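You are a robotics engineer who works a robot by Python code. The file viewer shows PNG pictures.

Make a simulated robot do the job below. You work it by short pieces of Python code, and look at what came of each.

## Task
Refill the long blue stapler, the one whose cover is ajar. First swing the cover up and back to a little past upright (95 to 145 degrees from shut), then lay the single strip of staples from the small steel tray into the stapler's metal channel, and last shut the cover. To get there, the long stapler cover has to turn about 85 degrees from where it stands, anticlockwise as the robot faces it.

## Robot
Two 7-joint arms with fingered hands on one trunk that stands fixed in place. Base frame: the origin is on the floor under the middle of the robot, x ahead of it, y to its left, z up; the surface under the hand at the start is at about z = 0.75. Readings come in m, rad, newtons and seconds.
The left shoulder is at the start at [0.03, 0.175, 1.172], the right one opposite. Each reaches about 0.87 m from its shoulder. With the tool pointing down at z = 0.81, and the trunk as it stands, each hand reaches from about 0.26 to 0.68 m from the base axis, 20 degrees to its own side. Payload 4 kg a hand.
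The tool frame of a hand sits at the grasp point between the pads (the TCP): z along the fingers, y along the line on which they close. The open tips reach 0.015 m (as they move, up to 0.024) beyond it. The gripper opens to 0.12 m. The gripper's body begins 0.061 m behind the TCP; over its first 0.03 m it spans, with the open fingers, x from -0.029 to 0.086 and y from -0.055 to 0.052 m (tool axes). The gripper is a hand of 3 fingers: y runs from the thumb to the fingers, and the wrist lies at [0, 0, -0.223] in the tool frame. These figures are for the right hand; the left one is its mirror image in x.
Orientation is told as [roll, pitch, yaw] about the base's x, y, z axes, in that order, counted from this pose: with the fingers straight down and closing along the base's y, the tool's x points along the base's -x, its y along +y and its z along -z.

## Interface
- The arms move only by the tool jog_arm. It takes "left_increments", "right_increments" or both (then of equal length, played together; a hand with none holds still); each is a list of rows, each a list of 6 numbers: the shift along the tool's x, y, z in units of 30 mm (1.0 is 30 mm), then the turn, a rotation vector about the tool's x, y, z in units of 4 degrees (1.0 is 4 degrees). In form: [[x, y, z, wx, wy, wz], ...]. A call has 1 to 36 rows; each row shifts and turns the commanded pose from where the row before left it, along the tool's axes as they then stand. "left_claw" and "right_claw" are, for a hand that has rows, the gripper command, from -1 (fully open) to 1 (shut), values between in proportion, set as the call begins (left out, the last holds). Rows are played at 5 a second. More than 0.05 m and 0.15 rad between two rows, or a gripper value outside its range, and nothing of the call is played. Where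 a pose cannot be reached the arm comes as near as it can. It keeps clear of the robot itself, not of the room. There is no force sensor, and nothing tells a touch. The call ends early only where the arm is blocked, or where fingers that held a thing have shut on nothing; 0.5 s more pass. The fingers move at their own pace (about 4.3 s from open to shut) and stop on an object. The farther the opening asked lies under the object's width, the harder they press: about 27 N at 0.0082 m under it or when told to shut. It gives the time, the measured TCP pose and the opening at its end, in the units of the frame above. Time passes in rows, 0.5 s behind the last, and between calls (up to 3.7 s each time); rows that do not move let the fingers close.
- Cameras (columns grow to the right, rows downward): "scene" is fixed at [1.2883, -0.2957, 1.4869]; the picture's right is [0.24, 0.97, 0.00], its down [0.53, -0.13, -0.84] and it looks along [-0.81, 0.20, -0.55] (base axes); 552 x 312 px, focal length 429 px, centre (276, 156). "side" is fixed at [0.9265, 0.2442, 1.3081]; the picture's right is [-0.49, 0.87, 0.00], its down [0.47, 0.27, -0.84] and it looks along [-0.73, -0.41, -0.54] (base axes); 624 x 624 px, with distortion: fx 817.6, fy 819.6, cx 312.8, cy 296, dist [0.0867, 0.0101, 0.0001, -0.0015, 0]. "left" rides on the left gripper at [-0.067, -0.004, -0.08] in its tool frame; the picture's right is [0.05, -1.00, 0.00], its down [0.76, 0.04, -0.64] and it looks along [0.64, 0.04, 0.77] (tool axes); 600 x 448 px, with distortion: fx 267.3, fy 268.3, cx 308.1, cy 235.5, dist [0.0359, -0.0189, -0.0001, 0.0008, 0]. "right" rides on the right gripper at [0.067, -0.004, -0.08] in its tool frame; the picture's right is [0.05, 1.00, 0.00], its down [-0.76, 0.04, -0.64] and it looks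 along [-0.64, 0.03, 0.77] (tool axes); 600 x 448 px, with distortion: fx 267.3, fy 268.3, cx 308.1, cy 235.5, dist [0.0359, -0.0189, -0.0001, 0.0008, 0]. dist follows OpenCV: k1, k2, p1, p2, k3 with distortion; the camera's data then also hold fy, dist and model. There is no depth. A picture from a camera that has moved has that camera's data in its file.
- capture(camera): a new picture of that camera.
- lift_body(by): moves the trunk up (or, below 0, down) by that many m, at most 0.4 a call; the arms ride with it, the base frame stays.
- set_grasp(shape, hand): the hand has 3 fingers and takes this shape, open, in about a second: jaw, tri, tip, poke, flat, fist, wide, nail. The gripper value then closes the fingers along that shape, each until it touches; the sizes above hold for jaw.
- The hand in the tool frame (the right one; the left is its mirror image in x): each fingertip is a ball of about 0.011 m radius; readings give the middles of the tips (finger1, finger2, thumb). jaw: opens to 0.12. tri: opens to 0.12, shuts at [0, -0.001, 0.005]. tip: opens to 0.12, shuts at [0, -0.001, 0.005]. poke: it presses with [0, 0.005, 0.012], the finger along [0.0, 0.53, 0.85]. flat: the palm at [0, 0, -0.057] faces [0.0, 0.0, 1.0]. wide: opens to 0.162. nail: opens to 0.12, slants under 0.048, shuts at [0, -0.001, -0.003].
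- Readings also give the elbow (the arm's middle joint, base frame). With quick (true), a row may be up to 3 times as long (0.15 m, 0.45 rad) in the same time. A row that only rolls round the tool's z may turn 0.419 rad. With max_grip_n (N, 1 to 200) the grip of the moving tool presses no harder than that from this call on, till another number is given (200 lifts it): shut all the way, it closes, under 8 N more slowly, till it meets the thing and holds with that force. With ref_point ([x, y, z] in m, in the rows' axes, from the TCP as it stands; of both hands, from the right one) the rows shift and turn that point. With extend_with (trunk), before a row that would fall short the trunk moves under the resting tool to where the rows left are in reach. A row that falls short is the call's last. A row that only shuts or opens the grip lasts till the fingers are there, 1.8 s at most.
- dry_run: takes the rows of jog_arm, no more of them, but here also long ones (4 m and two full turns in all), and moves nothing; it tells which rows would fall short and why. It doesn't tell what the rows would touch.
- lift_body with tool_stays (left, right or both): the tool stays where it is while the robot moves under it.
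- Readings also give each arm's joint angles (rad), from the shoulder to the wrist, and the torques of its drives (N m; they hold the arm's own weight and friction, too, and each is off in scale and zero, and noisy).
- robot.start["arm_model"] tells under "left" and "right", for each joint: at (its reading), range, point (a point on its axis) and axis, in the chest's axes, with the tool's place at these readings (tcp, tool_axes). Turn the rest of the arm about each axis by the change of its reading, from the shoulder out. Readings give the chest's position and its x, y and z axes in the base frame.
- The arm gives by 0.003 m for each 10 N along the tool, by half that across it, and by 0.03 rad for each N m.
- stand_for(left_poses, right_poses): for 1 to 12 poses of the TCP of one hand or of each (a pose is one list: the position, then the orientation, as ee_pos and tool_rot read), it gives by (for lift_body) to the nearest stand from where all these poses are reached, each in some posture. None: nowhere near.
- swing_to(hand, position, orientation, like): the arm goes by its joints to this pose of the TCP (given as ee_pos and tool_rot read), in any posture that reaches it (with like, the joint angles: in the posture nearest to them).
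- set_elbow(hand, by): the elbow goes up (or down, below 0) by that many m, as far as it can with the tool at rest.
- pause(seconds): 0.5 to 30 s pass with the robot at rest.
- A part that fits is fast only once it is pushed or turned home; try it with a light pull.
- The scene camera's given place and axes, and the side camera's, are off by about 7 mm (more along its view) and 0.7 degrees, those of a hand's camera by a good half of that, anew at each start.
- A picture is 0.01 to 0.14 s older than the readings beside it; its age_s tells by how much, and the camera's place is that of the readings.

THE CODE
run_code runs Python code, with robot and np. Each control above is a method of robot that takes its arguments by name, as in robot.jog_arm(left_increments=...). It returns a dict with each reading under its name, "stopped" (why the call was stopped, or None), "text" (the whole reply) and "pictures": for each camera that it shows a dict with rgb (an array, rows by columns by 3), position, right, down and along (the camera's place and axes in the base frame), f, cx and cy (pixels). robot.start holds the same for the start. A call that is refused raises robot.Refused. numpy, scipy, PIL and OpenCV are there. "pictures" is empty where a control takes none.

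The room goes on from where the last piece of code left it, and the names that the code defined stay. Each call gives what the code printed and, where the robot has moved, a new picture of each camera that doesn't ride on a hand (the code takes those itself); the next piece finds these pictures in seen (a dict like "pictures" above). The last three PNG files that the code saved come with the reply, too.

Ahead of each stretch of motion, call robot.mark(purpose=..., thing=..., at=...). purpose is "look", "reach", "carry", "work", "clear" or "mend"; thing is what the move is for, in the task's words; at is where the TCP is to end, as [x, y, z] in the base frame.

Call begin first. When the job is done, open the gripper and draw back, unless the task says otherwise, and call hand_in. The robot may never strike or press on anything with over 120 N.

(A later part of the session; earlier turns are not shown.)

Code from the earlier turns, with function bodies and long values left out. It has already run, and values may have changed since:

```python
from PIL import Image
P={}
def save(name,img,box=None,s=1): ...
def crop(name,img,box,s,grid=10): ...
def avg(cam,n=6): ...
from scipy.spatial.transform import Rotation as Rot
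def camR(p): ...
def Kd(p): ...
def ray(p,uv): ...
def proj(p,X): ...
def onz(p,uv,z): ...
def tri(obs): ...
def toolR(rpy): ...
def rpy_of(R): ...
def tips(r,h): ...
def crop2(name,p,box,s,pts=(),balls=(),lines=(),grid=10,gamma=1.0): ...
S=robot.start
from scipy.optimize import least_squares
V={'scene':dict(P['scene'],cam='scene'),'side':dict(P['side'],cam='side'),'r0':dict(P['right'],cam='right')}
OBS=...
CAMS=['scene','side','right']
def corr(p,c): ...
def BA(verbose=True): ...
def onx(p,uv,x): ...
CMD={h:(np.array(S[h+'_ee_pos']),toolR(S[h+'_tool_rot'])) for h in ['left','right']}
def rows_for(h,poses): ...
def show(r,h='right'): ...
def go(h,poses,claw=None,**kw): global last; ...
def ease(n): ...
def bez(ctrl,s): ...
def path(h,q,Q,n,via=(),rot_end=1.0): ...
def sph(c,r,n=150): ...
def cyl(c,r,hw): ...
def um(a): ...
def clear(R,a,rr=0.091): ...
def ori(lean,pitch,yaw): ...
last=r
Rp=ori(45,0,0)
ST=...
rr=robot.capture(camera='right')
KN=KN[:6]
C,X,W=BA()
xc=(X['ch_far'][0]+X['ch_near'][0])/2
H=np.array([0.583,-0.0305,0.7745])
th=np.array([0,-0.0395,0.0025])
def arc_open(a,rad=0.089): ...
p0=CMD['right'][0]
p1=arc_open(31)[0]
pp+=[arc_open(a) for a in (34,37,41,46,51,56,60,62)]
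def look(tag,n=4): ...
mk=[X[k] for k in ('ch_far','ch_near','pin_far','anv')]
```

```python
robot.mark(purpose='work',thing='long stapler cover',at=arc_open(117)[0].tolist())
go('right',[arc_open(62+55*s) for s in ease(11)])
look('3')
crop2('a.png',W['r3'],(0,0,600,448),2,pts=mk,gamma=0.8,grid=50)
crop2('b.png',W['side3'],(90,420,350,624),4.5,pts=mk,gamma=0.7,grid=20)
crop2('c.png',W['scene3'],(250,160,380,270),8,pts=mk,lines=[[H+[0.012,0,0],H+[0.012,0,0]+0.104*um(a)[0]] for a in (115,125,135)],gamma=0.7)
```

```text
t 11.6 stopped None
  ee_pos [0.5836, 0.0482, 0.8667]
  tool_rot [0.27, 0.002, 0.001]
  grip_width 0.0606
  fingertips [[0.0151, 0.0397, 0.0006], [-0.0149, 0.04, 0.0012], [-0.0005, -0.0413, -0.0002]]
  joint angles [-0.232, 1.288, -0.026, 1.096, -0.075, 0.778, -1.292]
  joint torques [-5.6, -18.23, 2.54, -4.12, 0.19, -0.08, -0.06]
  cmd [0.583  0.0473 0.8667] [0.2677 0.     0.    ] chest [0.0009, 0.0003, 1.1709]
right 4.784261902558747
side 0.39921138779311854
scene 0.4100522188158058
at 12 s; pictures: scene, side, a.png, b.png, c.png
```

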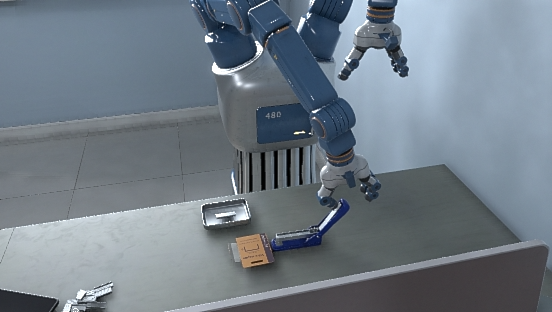

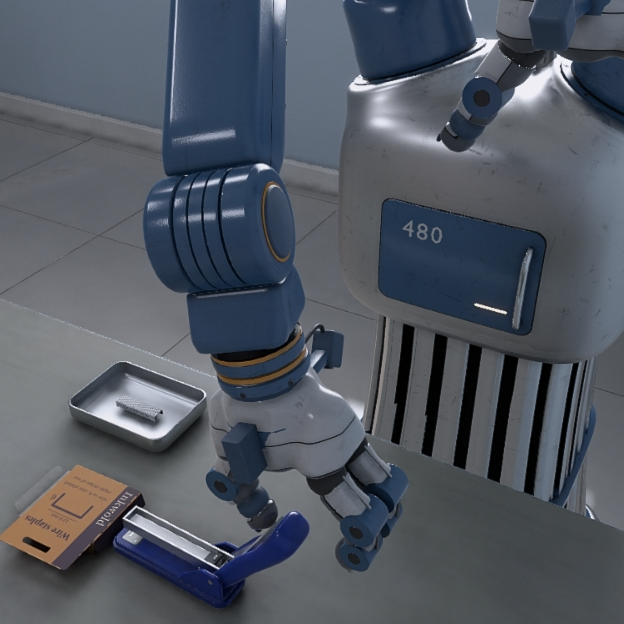

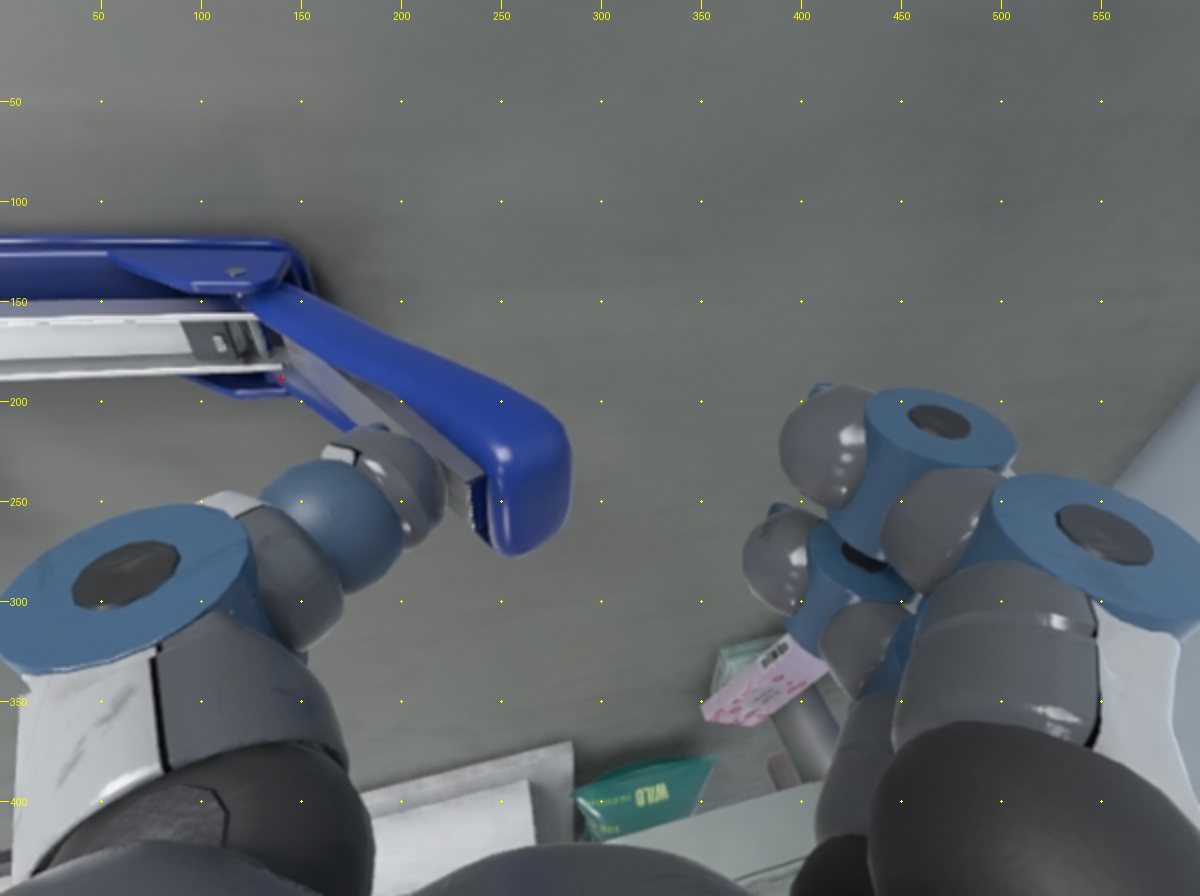

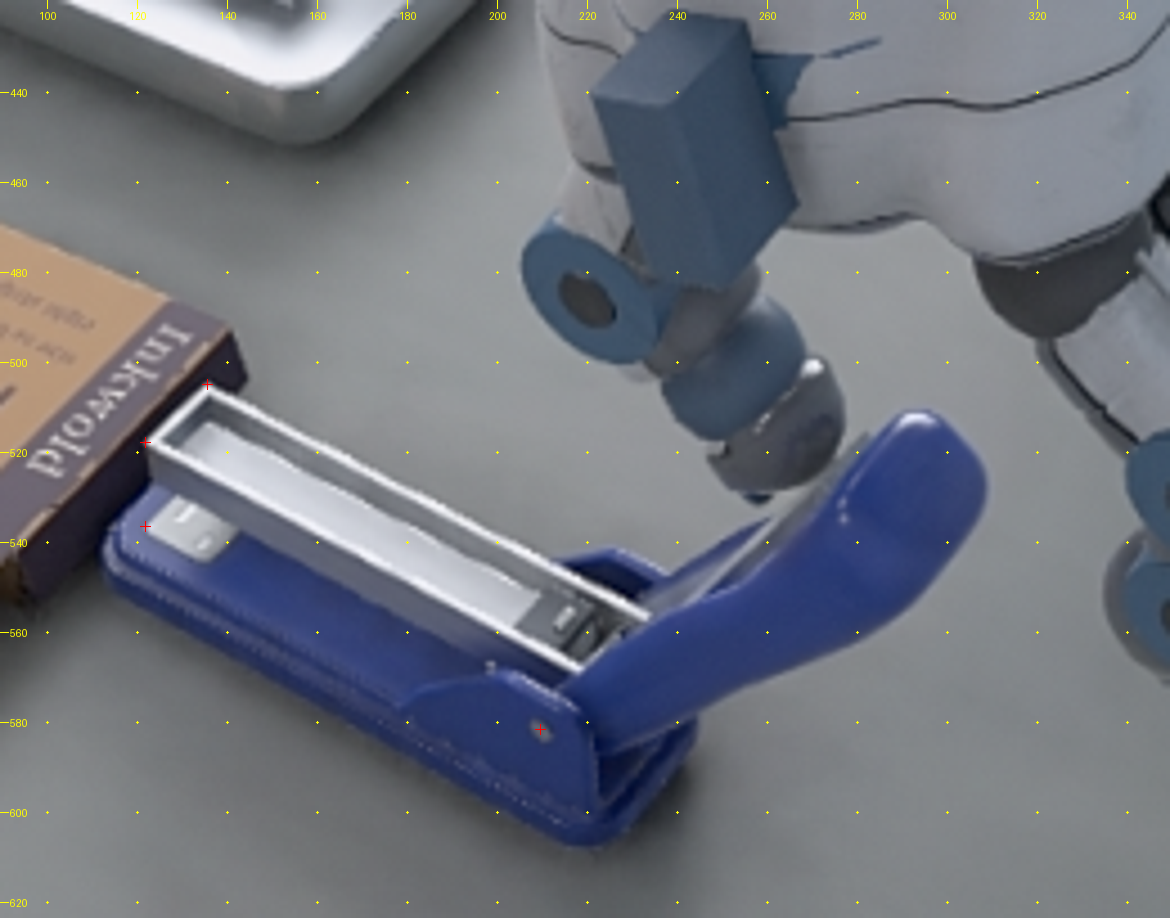

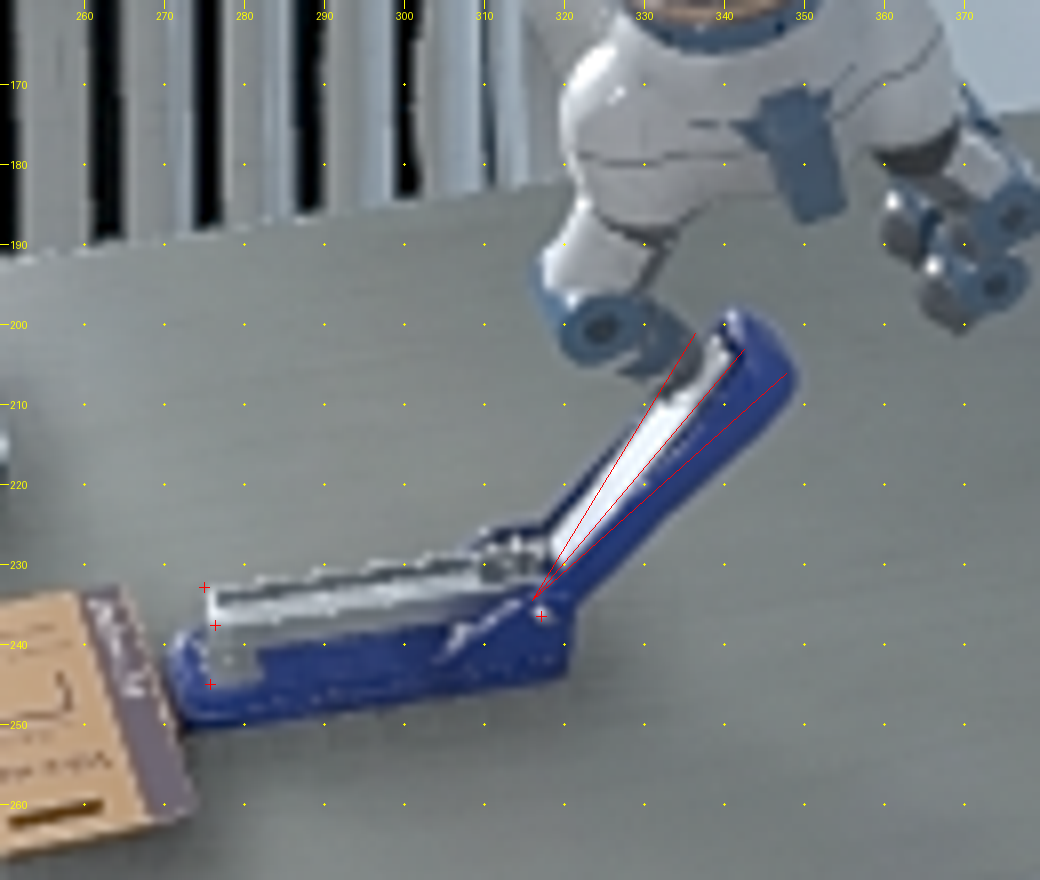

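```python
Rs=ori(0,0,-90)
hov=np.array([0.450,-0.2295,0.800])
robot.mark(purpose='reach',thing='strip of staples',at=[0.450,-0.2295,0.765])
pp=path('right',hov,Rs,19,via=[(0.572,0.025,0.935),(0.45,-0.2295,0.89)])
print(np.array([p for p,_ in pp])[:8])
d=robot.dry_run(right_increments=rows_for('right',pp))['text']; print(d)
if d.startswith('every row'):
    go('right',pp,claw=1-2*0.024/0.12)
    look('4',6)
    bl=[(t,0.011) for t in tips(last,'right')]
    crop2('a.png',W['r4'],(0,0,600,448),2.5,pts=X.values(),gamma=0.8,grid=50)
    crop2('b.png',W['side4'],(40,290,240,470),6,balls=bl,gamma=0.7,grid=10)
    crop2('c.png',W['scene4'],(170,140,290,240),8,balls=bl,gamma=0.7)
```

```text
[[ 0.5827  0.0468  0.8683]
 [ 0.5817  0.0446  0.8727]
 [ 0.5794  0.0399  0.8789]
 [ 0.5752  0.0313  0.8858]
 [ 0.5687  0.0179  0.8921]
 [ 0.5597 -0.0009  0.897 ]
 [ 0.5482 -0.0249  0.8995]
 [ 0.5347 -0.053   0.8992]]
every row is in reach
right fingertips at the last pose, as now bent (base frame): [[0.49, -0.214, 0.8], [0.49, -0.244, 0.8], [0.408, -0.229, 0.801]]
t 15.8 stopped None
  ee_pos [0.4511, -0.2295, 0.7998]
  tool_rot [0.003, 0.0, -1.572]
  grip_width 0.0236
  fingertips [[0.0142, 0.0231, -0.003], [-0.0144, 0.0225, -0.0039], [0.0005, -0.0237, -0.0057]]
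  joint angles [-0.155, 1.063, -0.504, 1.829, 0.321, 0.281, -0.405]
  joint torques [-5.02, -14.5, -0.54, -1.77, -0.1, 0.05, -0.08]
  cmd [ 0.45   -0.2295  0.8   ] [ 0.      0.     -1.5708] chest [0.0009, 0.0003, 1.171]
right 3.8814883271398255
side 0.3979551042351523
scene 0.4111825297287254
at 16 s; pictures: scene, side, a.png, b.png, c.png
```

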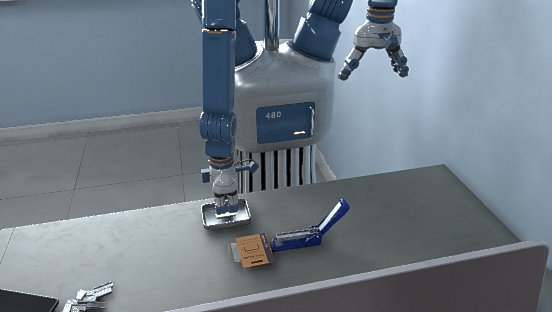

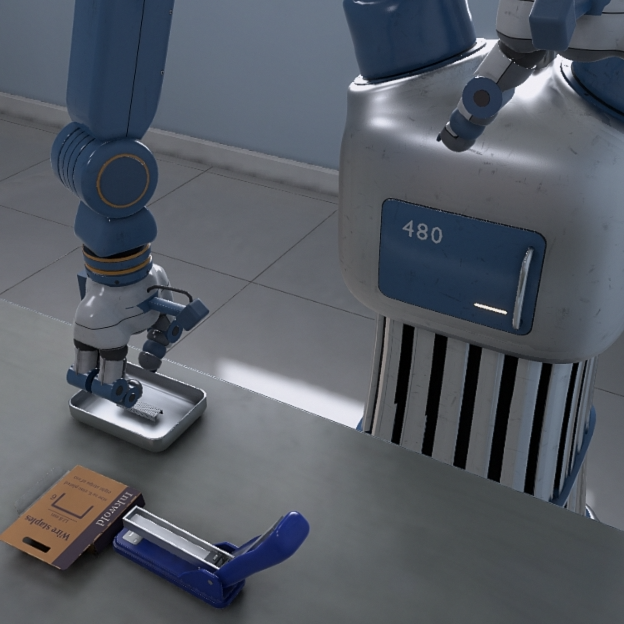

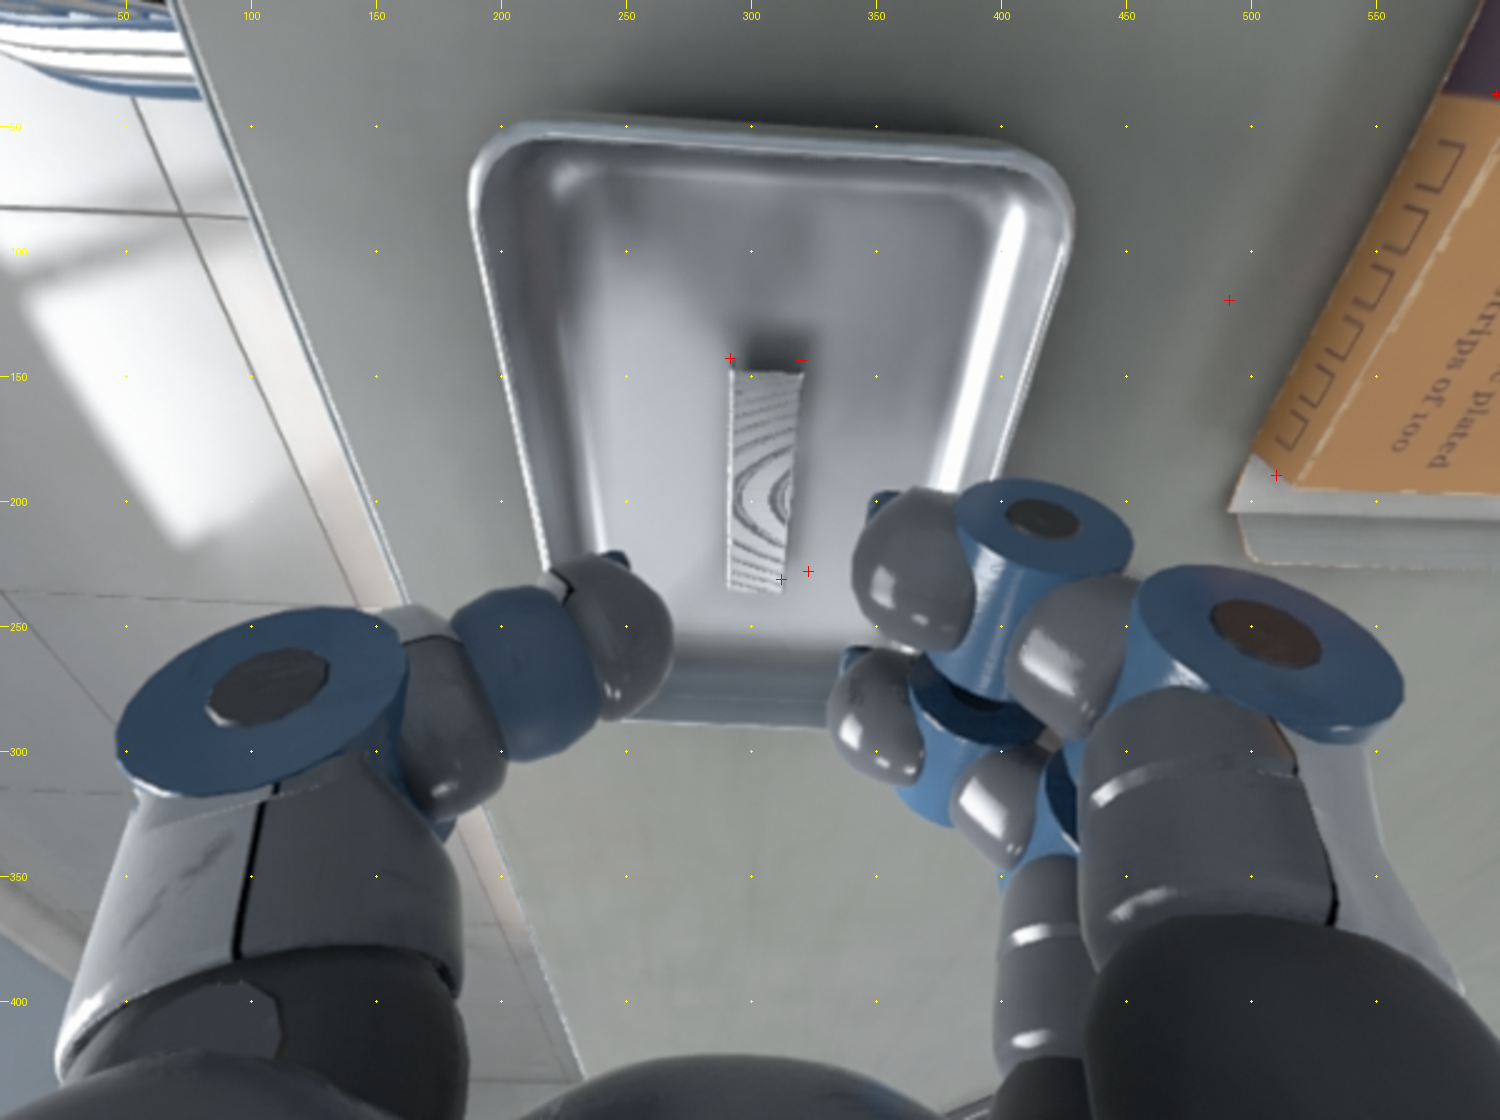

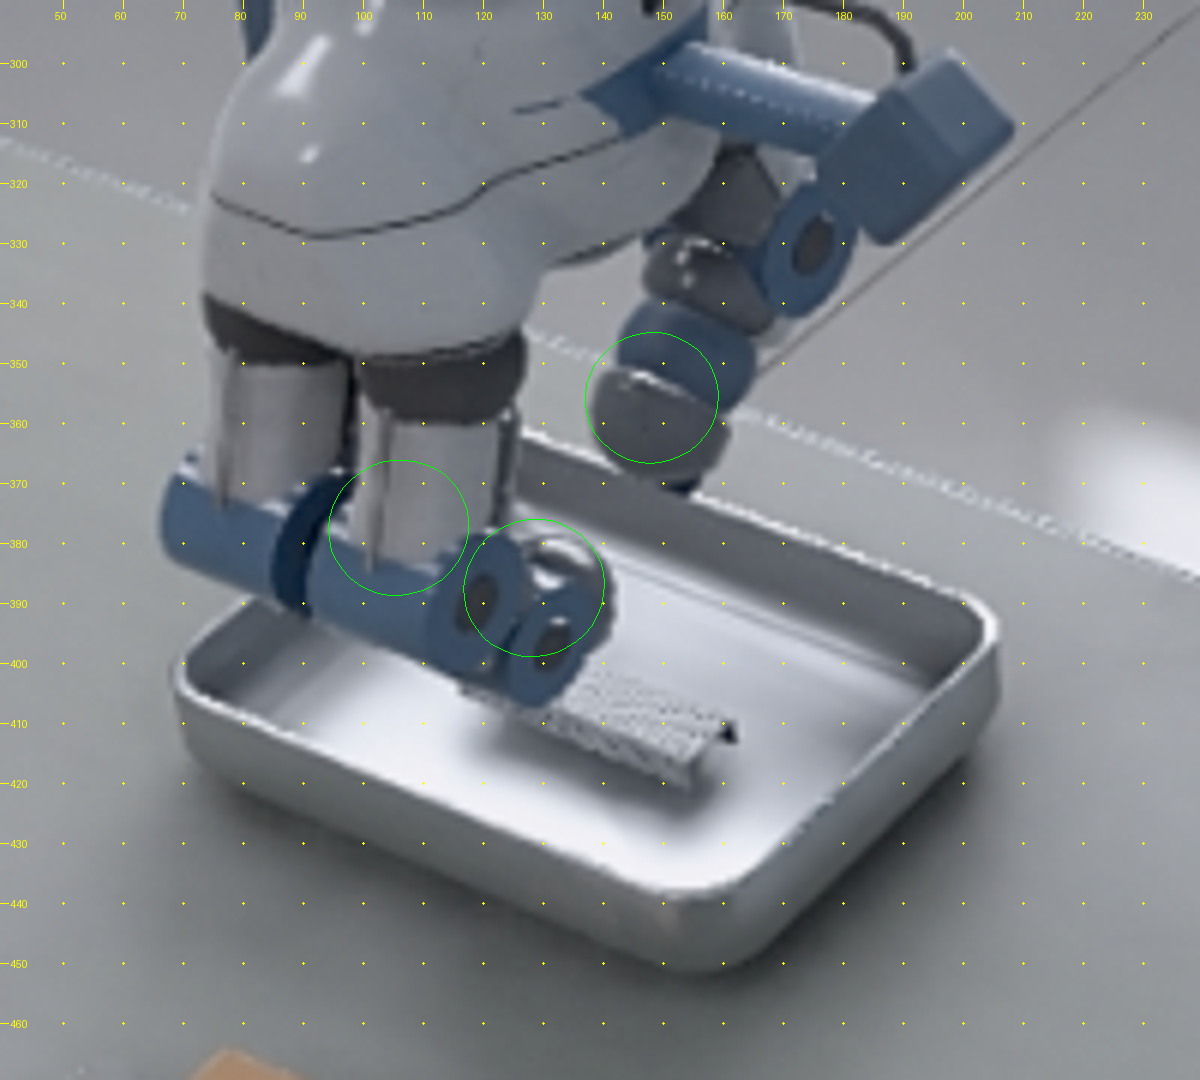

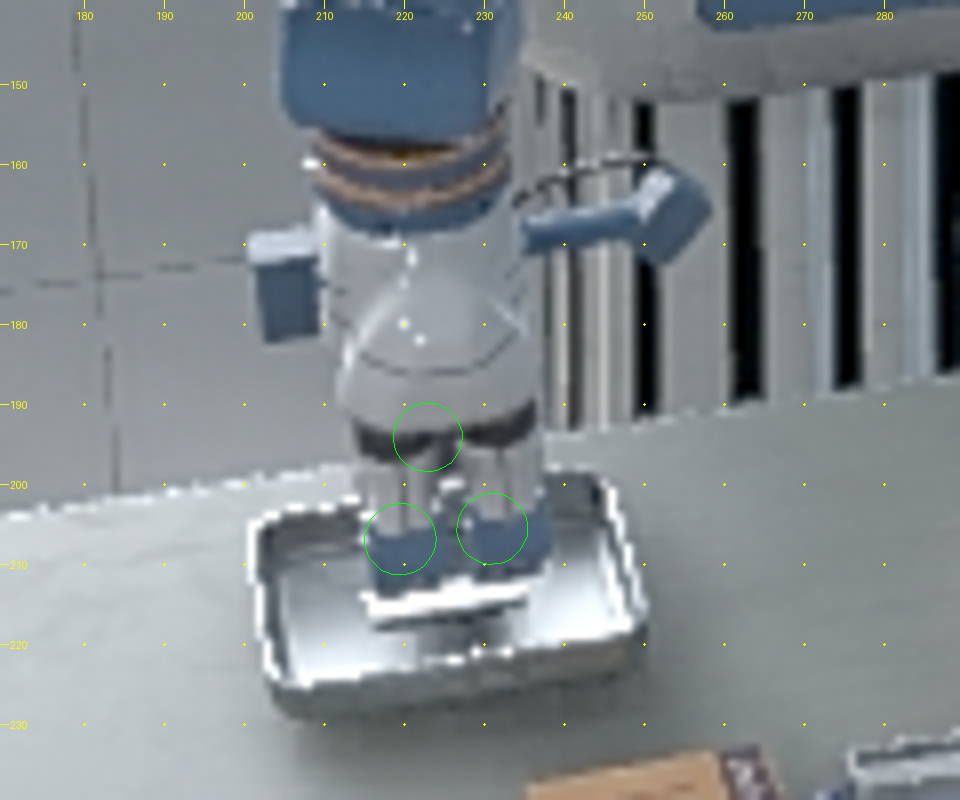

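```python
crop2('a.png',W['r4'],(200,125,400,325),6,gamma=0.8,grid=10)
i1=crop2('b.png',W['r2'],(0,105,260,215),5.5,gamma=0.9,grid=10)
i2=crop2('b.png',W['r3'],(0,105,260,215),5.5,gamma=0.9,grid=10)
im=Image.new('RGB',(i1.width,i1.height*2)); im.paste(i1,(0,0)); im.paste(i2,(0,i1.height)); im.save('b.png')
crop2('c.png',W['side4'],(110,495,250,595),10,gamma=1,grid=10)
```

```text
at 16 s; pictures: a.png, b.png, c.png
```

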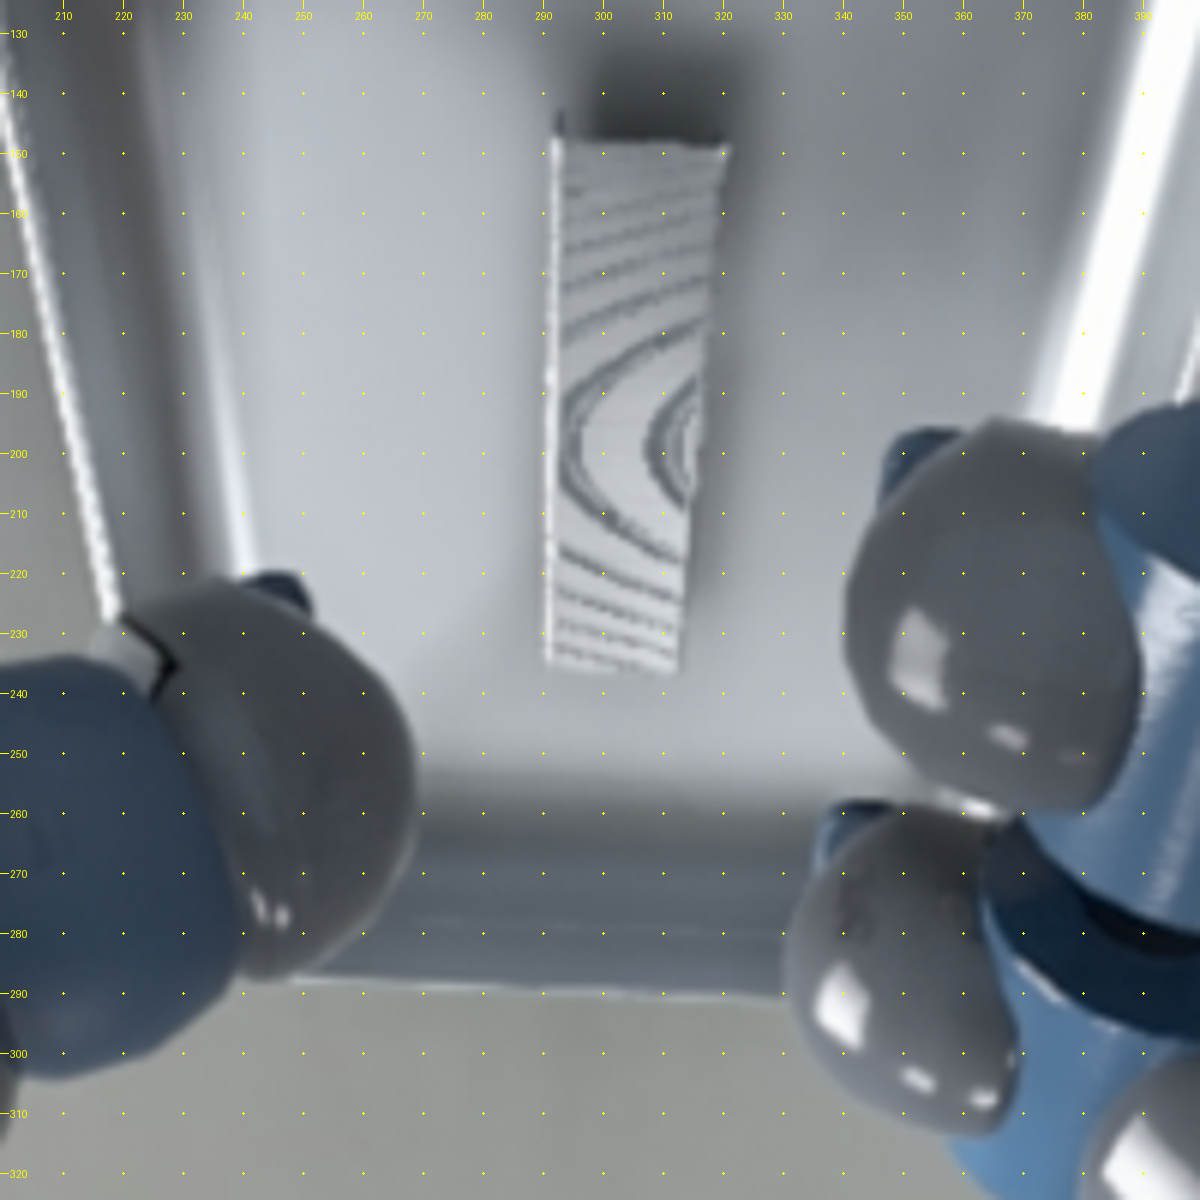

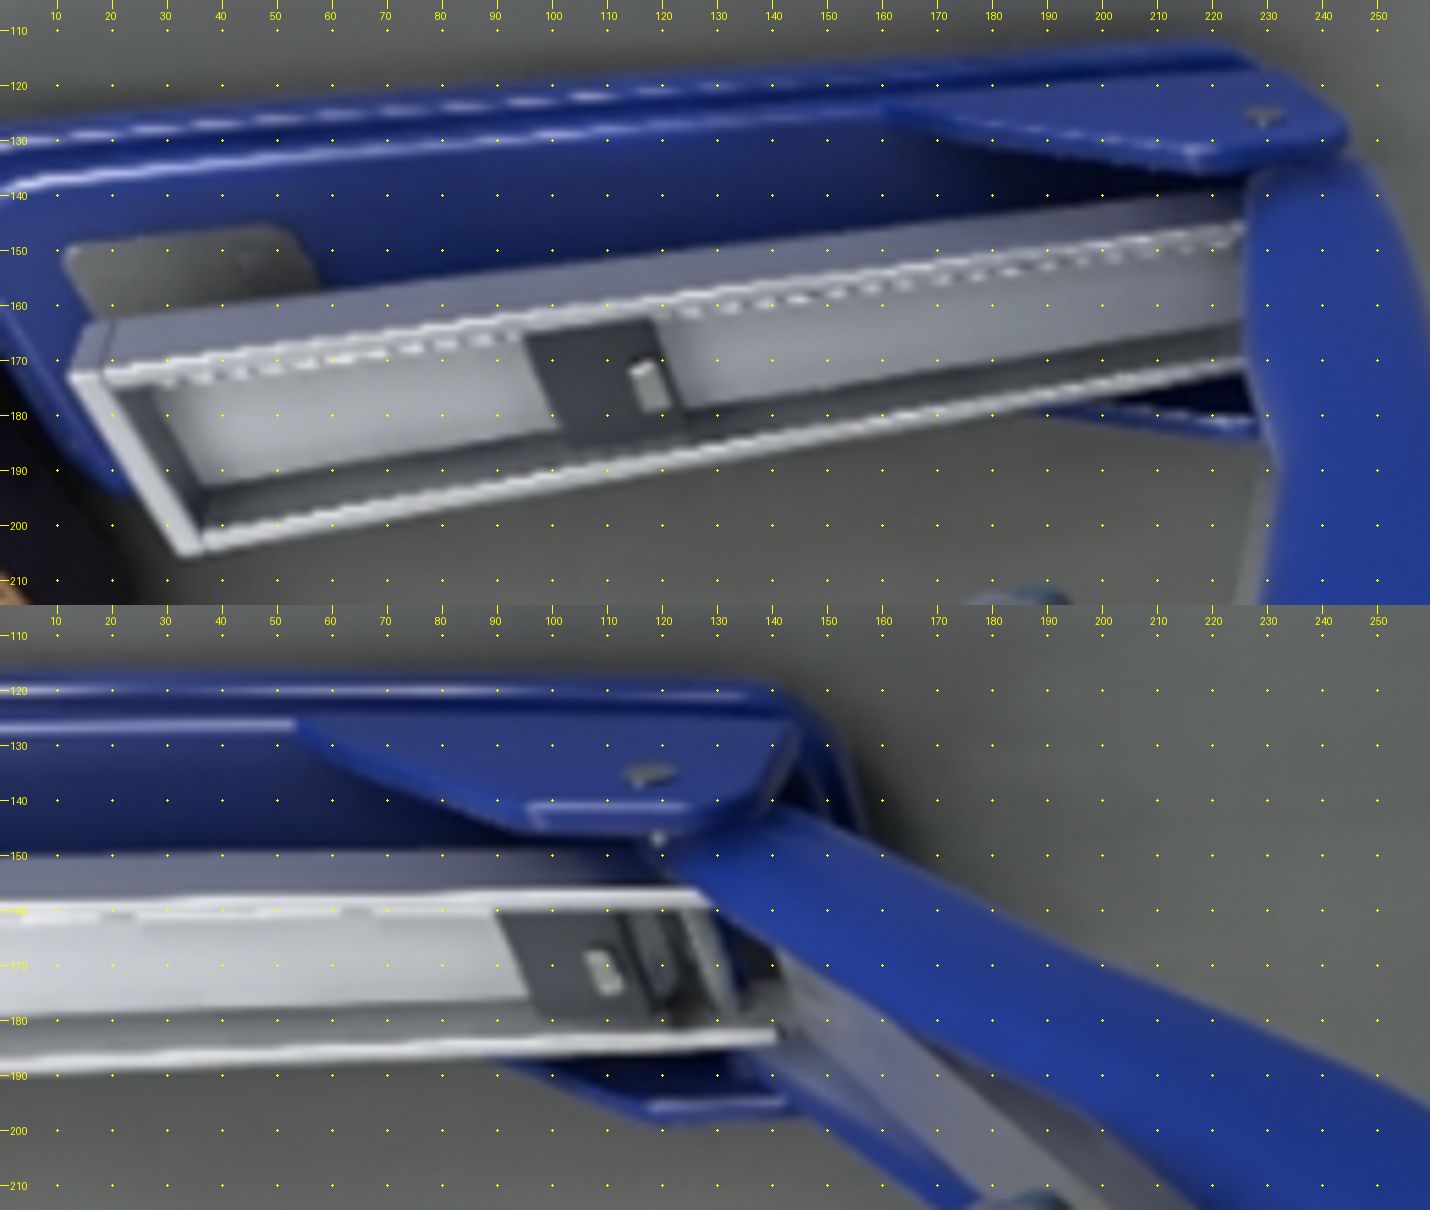

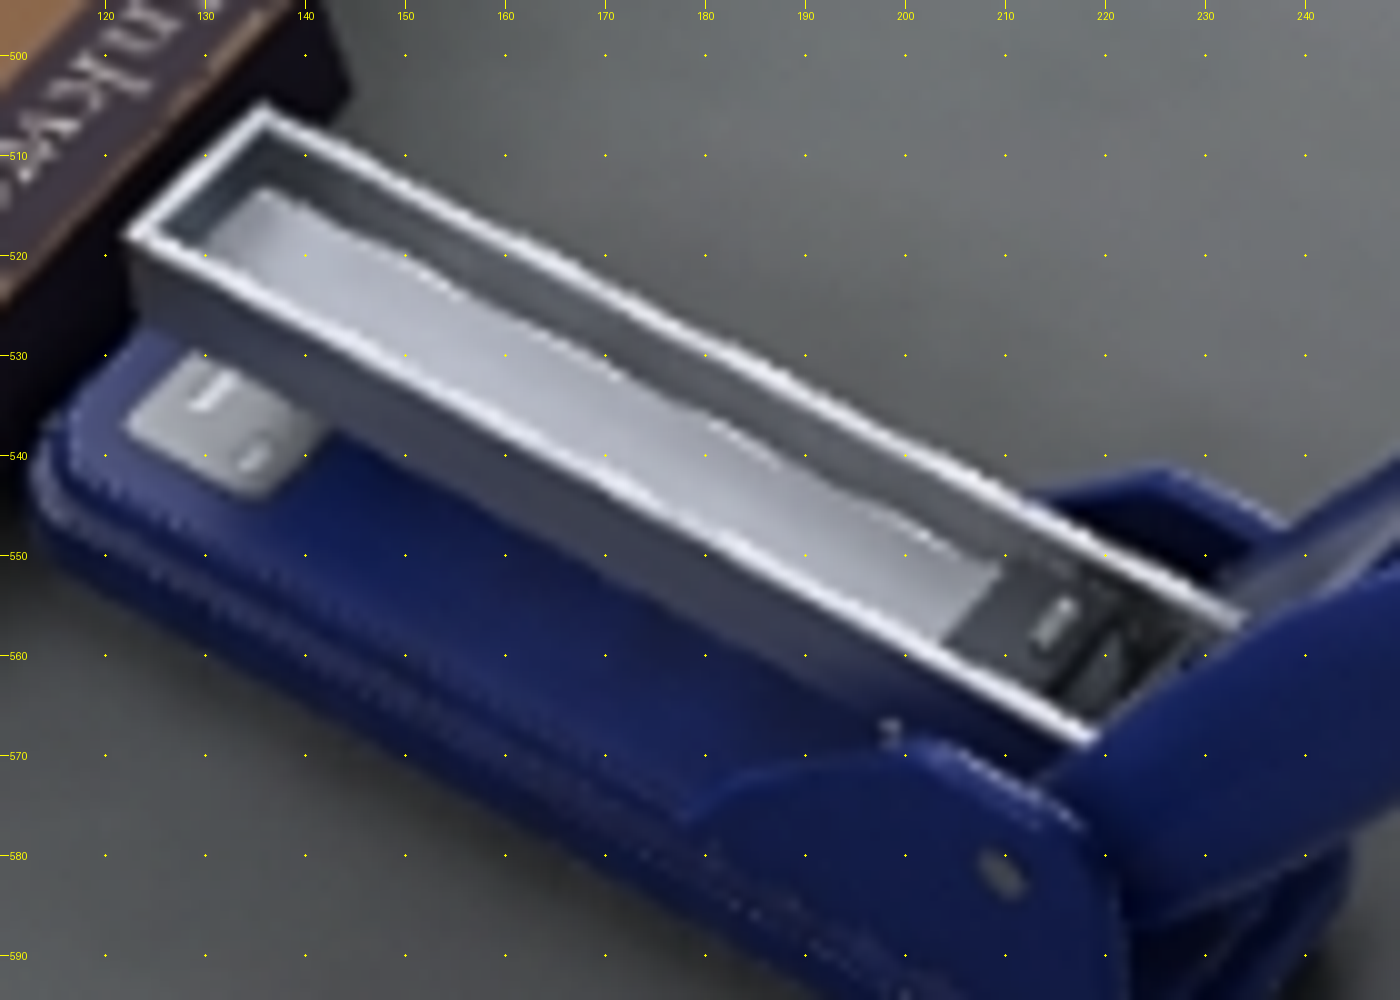

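```python
# nominal camera in tool
Rt0=toolR(S['right_tool_rot']); Rc_t=Rt0.T@camR(P['right']); pc_t=Rt0.T@(P['right']['position']-np.array(S['right_ee_pos']))
print(pc_t)
def tool_of(p):
    R=camR(p)@Rc_t.T; return np.array(p['position'])-R@pc_t,R
for k in ['r0','r1','r2','r3','r4']: t,R=tool_of(V[k]); print(k,t,rpy_of(R))
OBS['ch_far'].update(side=(121.6,517.8),r2=(32,205.8)); OBS['ch_near'].update(side=(135.7,504.6),r2=(11.8,172)); OBS['ch_near'].pop('r0',None)
OBS['pin_near']=dict(r1=(307.7,112.2),r2=(229.5,125.5),r3=(117.5,135.3))
OBS['ch_rn']=dict(side=(234.5,556.3),r3=(126.7,155.8))
OBS['bump']=dict(side=(214.7,556.7),r3=(109.4,171))
OBS['floor_n']=dict(side=(135.8,513),r2=(26.5,173.5))
OBS['S_np']['r4']=(291,147.2); OBS['S_fp']['r4']=(321.2,148.8); OBS['S_fm']['r4']=(312.5,236.8)
OBS['S_nm']=dict(r4=(290,235.7),r0=(334.3,99.8))
OBS['S_npb']=dict(r4=(292.7,143),side=(162.5,413.8))
OBS['B1']['r4']=(516.5,194)
HF={'tc4':dict(r4=(106.5,274.5),side4=(174.8,330.7)),'fm4':dict(r4=(506,253),side4=(119.7,390)),'fd4':dict(r4=(416.5,207),side4=(131.7,396.5)),
'tc':dict(side1=(52.3,441.3),side2=(123.5,454.5),side3=(219.8,486),scene1=(252.8,222.7),scene3=(324.6,200.5),_r1=(62.5,287)),
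'fm':dict(side1=(109.5,404),side2=(214,445.5),scene3=(376.3,186.3),_r1=(552,266.5)),
'fd':dict(side1=(126.7,434.3),side2=(225,475),scene1=(296.5,199),scene3=(374,195.2),_r1=(469,210))}
HF0={'tc4':(.014,-.05,-.02),'fm4':(.029,.055,-.025),'fd4':(.026,.035,-.005),'tc':(-.014,-.06,-.02),'fm':(-.029,.06,-.025),'fd':(-.026,.05,-.005)}
def BA2(verbose=True):
    names=list(OBS); X0=[tri([(V[v],uv) for v,uv in OBS[n].items()])[0] for n in names]
    hv=[k for k in V if V[k]['cam']=='right']; hn=list(HF)
    sig={'scene':[.005,.005,.015]+[.008]*3,'side':[.005,.005,.012]+[.008]*3,'right':[.004,.004,.005]+[.005]*3}
    def unpack(x):
        C={c:x[6*i:6*i+6] for i,c in enumerate(CAMS)}; i=18
        E=dict(zip(hv,x[i:i+6*len(hv)].reshape(-1,6))); i+=6*len(hv)
        F=dict(zip(hn,x[i:i+3*len(hn)].reshape(-1,3))); i+=3*len(hn)
        X=dict(zip(names,x[i:].reshape(-1,3))); W={}; T={}
        for v,p in V.items():
            if v in E:
                t,R=tool_of(p); w=t-0.15*R[:,2]; R=Rot.from_rotvec(E[v][3:]).as_matrix()@R; t=w+E[v][:3]+0.15*R[:,2]; T[v]=(t,R)
                p=dict(p); p['position']=t+R@pc_t; p['right'],p['down'],p['along']=(R@Rc_t).T
            W[v]=corr(p,C[p['cam']])
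        return C,E,F,X,W,T
    def res(x,pr=False):
        C,E,F,X,W,T=unpack(x)
        r=[C[c]/sig[c] for c in CAMS]+[E[v]/([.0008]*3+[.003]*3) for v in hv]
        for n in names:
            e={v:proj(W[v],X[n])[0]-uv for v,uv in OBS[n].items()}; r+=[a/0.5 for a in e.values()]
            if pr: print(n,X[n],{v:np.round(a,1).tolist() for v,a in e.items()})
        for n in hn:
            e={}
            for v,uv in HF[n].items():
                f=F[n]*([-1,1,1] if v[0]=='_' else [1,1,1]); vv=v.strip('_'); t,R=T['r'+vv.lstrip('scenidr')]
                e[v]=proj(W[vv],t+R@f)[0]-uv; r.append(e[v]/(1.2 if vv[0]=='r' else 0.5))
            if pr: print(n,F[n],{v:np.round(a,1).tolist() for v,a in e.items()})
        for v,Xi,uv,s in KN: r.append((proj(W[v],Xi)[0]-uv)/(s*1.5))
        return np.concatenate(r)
    o=least_squares(res,np.r_[np.concatenate([C[c] for c in CAMS]),np.zeros(6*len(hv)),np.ravel([HF0[n] for n in hn]),np.ravel(X0)],x_scale=0.01,loss='soft_l1',max_nfev=25)
    out=unpack(o.x)
    if verbose: print(o.cost,out[0],out[1]); res(o.x,True)
    return out
C,E,Fh,X,W,T=BA2()
```

```text
[ 0.0666 -0.0037 -0.0795]
r0 [ 0.4203 -0.2923  1.0959] [0.    0.    0.001]
r1 [ 0.5832 -0.1172  0.8693] [ 0.7849 -0.006   0.0047]
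r2 [ 0.5847 -0.0407  0.8781] [ 0.5944 -0.0004  0.0006]
r3 [0.5842 0.0485 0.866 ] [0.2714 0.0005 0.0008]
r4 [ 0.4515 -0.2281  0.8007] [ 0.005  -0.0008 -1.5699]
36.84588132801969 {'scene': array([-0.0001, -0.0021, -0.0139, -0.0018, -0.0035, -0.0021]), 'side': array([-0.0019,  0.0002, -0.0017,  0.0006,  0.0017,  0.0004]), 'right': array([ 0.0044, -0.004 ,  0.0007,  0.0062, -0.0038, -0.0066])} {'r0': array([ 0.0008,  0.0001, -0.0001,  0.    , -0.0026, -0.0008]), 'r1': array([ 0.0017, -0.0002,  0.0016, -0.0009, -0.0006, -0.0001]), 'r2': array([ 0.0006,  0.0008,  0.0007, -0.0003, -0.0006, -0.001 ]), 'r3': array([ 0.0009, -0.0006,  0.002 , -0.0013, -0.0007, -0.0002]), 'r4': array([-0.0008,  0.0003,  0.    , -0.0002,  0.0004, -0.0001])}
ch_far [ 0.5914 -0.1267  0.7883] {'side': [-0.1, 0.1], 'scene': [-0.1, -0.2], 'r0': [-0.1, -0.3], 'r1': [0.2, 0.1], 'r2': [-0.1, -0.1]}
ch_near [ 0.5748 -0.1258  0.7883] {'side': [-0.1, 0.3], 'scene': [-0.4, 0.3], 'r1': [0.4, -0.2], 'r2': [-0.2, 0.1]}
pin_far [ 0.6038 -0.0298  0.7825] {'side': [-0.0, -0.2], 'scene': [0.6, 0.4]}
slot [ 0.6336 -0.1829  0.7694] {'side': [-0.2, -0.0], 'scene': [0.2, -0.2], 'r0': [0.1, -0.2]}
B1 [ 0.5488 -0.2178  0.7695] {'side': [0.4, 0.2], 'scene': [-0.1, 0.1], 'r0': [0.2, 0.1], 'r4': [0.0, 0.3]}
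B2 [ 0.5485 -0.1597  0.7698] {'side': [0.2, -0.0], 'scene': [-0.3, 0.2], 'r0': [0.2, 0.6], 'r1': [-0.0, -0.0]}
B3 [ 0.6424 -0.1577  0.7702] {'side': [-0.1, 0.0], 'scene': [0.5, -0.5], 'r0': [-0.2, -0.1]}
U1 [ 0.5963 -0.2022  0.7702] {'side': [-0.1, 0.0], 'scene': [0.1, -0.3], 'r0': [0.0, -0.0]}
U2 [ 0.5957 -0.1706  0.7698] {'side': [0.3, 0.0], 'scene': [0.5, -0.2], 'r0': [-0.5, -0.0], 'r1': [-0.0, 0.1]}
S_fm [ 0.458  -0.2533  0.7635] {'side': [-0.1, -0.1], 'r0': [0.0, 0.1], 'r4': [-0.0, -0.1]}
S_fp [ 0.4585 -0.2035  0.7635] {'side': [0.1, -0.2], 'r0': [-0.7, 0.5], 'r4': [-0.0, -0.1]}
S_np [ 0.4455 -0.2034  0.7638] {'side': [0.0, -0.2], 'r0': [0.3, -0.2], 'scene': [-0.0, 0.4], 'r4': [0.1, 0.0]}
U3 [ 0.5809 -0.1708  0.77  ] {'side': [0.3, 0.0], 'r1': [-0.1, 0.2], 'r0': [0.2, -0.2]}
anv [ 0.593  -0.1285  0.767 ] {'side': [-0.5, -0.0], 'r1': [0.2, -0.2]}
pin_near [ 0.5703 -0.0279  0.7824] {'r1': [-0.5, -0.3], 'r2': [0.8, 0.2], 'r3': [-0.2, 0.0]}
ch_rn [ 0.5789 -0.0252  0.7878] {'side': [-1.8, -0.4], 'r3': [0.4, -0.2]}
bump [ 0.5866 -0.0361  0.7884] {'side': [0.8, 0.3], 'r3': [-0.3, 0.2]}
floor_n [ 0.5784 -0.1229  0.7835] {'side': [0.3, 0.1], 'r2': [-0.1, 0.1]}
S_nm [ 0.4455 -0.2532  0.7636] {'r4': [0.0, 0.1], 'r0': [0.3, -0.0]}
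S_npb [ 0.4458 -0.204   0.7574] {'r4': [-0.1, -0.1], 'side': [-0.5, -0.1]}
tc4 [ 0.0107 -0.0524 -0.0262] {'r4': [-0.0, -0.3], 'side4': [-0.2, -0.1]}
fm4 [ 0.0266  0.0501 -0.0276] {'r4': [-3.2, -0.6], 'side4': [-0.3, -0.2]}
fd4 [ 0.0259  0.0351 -0.0084] {'r4': [0.1, 0.6], 'side4': [0.2, 0.3]}
tc [-0.0126 -0.0587 -0.0327] {'side1': [0.2, 0.3], 'side2': [-0.7, -0.1], 'side3': [0.2, 0.1], 'scene1': [-0.1, 0.1], 'scene3': [-0.2, 0.1], '_r1': [0.3, 0.7]}
fm [-0.0267  0.0593 -0.0317] {'side1': [0.2, 0.3], 'side2': [-0.1, -0.7], 'scene3': [-0.4, -0.1], '_r1': [0.3, -0.6]}
fd [-0.0259  0.0511 -0.0077] {'side1': [-0.0, -0.7], 'side2': [0.0, 0.2], 'scene1': [0.2, -0.3], 'scene3': [-0.3, -0.2], '_r1': [-0.2, -1.2]}
at 16 s; pictures: none, as the robot has not moved
```

```python
ct=dict(V['r4']); ct['position']=pc_t; ct['right'],ct['down'],ct['along']=Rc_t.T; ct=corr(ct,C['right']); print(ct['position'])
for z in (0.006,0.008,0.010,0.012):
    print(z,'n1',onz(ct,(348,197),z),'n2',onz(ct,(337,258.8),z),'nt',onz(ct,(250,221),z))
def fitball(uvs,x):
    D=np.array([ray(ct,uv)[1] for uv in uvs]); o=ct['position']
    f=lambda q: np.linalg.norm(np.cross(np.array([x,q[0],q[1]])-o,D),axis=1)-q[2]
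    s=least_squares(f,[0,0,0.011],x_scale=0.001); return s.x,np.abs(s.fun).max()
print('f1',fitball([(359,197),(347,208),(342,218),(340,229),(343,243),(352,254)],0.015))
print('f2',fitball([(347,260),(337,269),(332,277),(330.3,286),(333,299),(342,308),(355,313)],-0.015))
print('th',fitball([(238,220.5),(251,228),(263,238),(268.5,250),(268,264),(262,276),(252,285)],0))
t,R=T['r4']; print('T',t,rpy_of(R))
for k in ['S_np','S_fp','S_fm','S_nm','S_npb']: print(k,R.T@(X[k]-t))
for z in (0.770,0.773,0.776):
    print(z,onz(W['r4'],(424,105),z),onz(W['r4'],(400,185),z),onz(W['side'],(100,417.5),z),'|',onz(W['r4'],(192,105),z),onz(W['side'],(170,378),z))
for uv in [(121.6,517.8),(135.7,504.6),(218,569.5),(234.5,556.3),(209.5,551)]: print(onz(W['side'],uv,0.7883))
```

```text
[ 0.0695  0.0005 -0.0764]
0.006 n1 [0.0198 0.0168 0.006 ] n2 [-0.011   0.0166  0.006 ] nt [ 0.007  -0.0191  0.006 ]
0.008 n1 [0.0186 0.0172 0.008 ] n2 [-0.013  0.017  0.008] nt [ 0.0055 -0.0196  0.008 ]
0.01 n1 [0.0174 0.0175 0.01  ] n2 [-0.015   0.0174  0.01  ] nt [ 0.004  -0.0201  0.01  ]
0.012 n1 [0.0162 0.0179 0.012 ] n2 [-0.0169  0.0178  0.012 ] nt [ 0.0025 -0.0206  0.012 ]
f1 (array([-0.1514, -0.081 ,  0.1613]), np.float64(0.00011043806825417057))
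f2 (array([-0.3157, -0.0993,  0.328 ]), np.float64(0.00014539613785030658))
th (array([ 0.1498, -0.1041,  0.1667]), np.float64(0.0003241151405858622))
T [ 0.4507 -0.2278  0.8007] [ 0.0046 -0.001  -1.57  ]
S_np [ 0.0244 -0.0053  0.0369]
S_fp [0.0243 0.0077 0.0372]
S_fm [-0.0255  0.0071  0.0373]
S_nm [-0.0254 -0.0053  0.0371]
S_npb [ 0.0238 -0.005   0.0433]
0.77 [ 0.4943 -0.1827  0.77  ] [ 0.4947 -0.2156  0.77  ] [ 0.4907 -0.2434  0.77  ] | [ 0.4091 -0.1874  0.77  ] [ 0.4077 -0.222   0.77  ]
0.773 [ 0.4931 -0.1821  0.773 ] [ 0.4935 -0.2139  0.773 ] [ 0.4931 -0.2407  0.773 ] | [ 0.4103 -0.1866  0.773 ] [ 0.4106 -0.2194  0.773 ]
0.776 [ 0.4919 -0.1814  0.776 ] [ 0.4922 -0.2123  0.776 ] [ 0.4955 -0.2379  0.776 ] | [ 0.4114 -0.1858  0.776 ] [ 0.4135 -0.2168  0.776 ]
[ 0.5912 -0.1267  0.7883]
[ 0.5746 -0.1259  0.7883]
[ 0.5953 -0.0276  0.7883]
[ 0.5789 -0.0235  0.7883]
[ 0.5842 -0.0436  0.7883]
at 16 s; pictures: none, as the robot has not moved
```

```python
e1=onz(ct,(340,229),-0.003); e2=onz(ct,(330.2,284),-0.003); e3=onz(ct,(268.8,256),-0.005); print(e1,e2,e3)
yc=((e1[1]+e2[1])/2+e3[1])/2; print(yc)
q=CMD['right'][0]+np.array([0.0011-yc-0.0007,-0.0005,0]); q[2]=0.777
robot.mark(purpose='reach',thing='strip of staples',at=[q[0],q[1],0.765])
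go('right',path('right',q,Rs,5),claw=1-2*0.0165/0.12)
look('5',6)
crop2('a.png',W['r5'],(170,140,470,330),5,gamma=0.8,grid=10)
crop2('b.png',W['side5'],(50,330,220,460),7,gamma=0.7,grid=10)
print(tool_of(V['r5'])[0])
```

```text
[ 0.0122  0.0141 -0.003 ] [-0.017   0.0138 -0.003 ] [-0.0004 -0.0109 -0.005 ]
0.00152112673547558
t 17.1 stopped None
  ee_pos [0.4489, -0.2296, 0.7778]
  tool_rot [0.003, 0.0, -1.57]
  grip_width 0.0169
  fingertips [[0.0154, 0.0184, -0.0027], [-0.0147, 0.0194, -0.0034], [-0.0002, -0.0198, -0.0052]]
  joint angles [-0.119, 1.114, -0.478, 1.799, 0.323, 0.25, -0.412]
  joint torques [-4.84, -14.04, -0.35, -1.99, -0.03, 0.05, -0.01]
  cmd [ 0.4489 -0.23    0.777 ] [ 0.      0.     -1.5708] chest [0.0009, 0.0003, 1.171]
right 2.2453046433131827
side 0.3986018655489809
scene 0.4111893038523473
[ 0.45   -0.2284  0.7767]
at 17 s; pictures: scene, side, a.png, b.png
```

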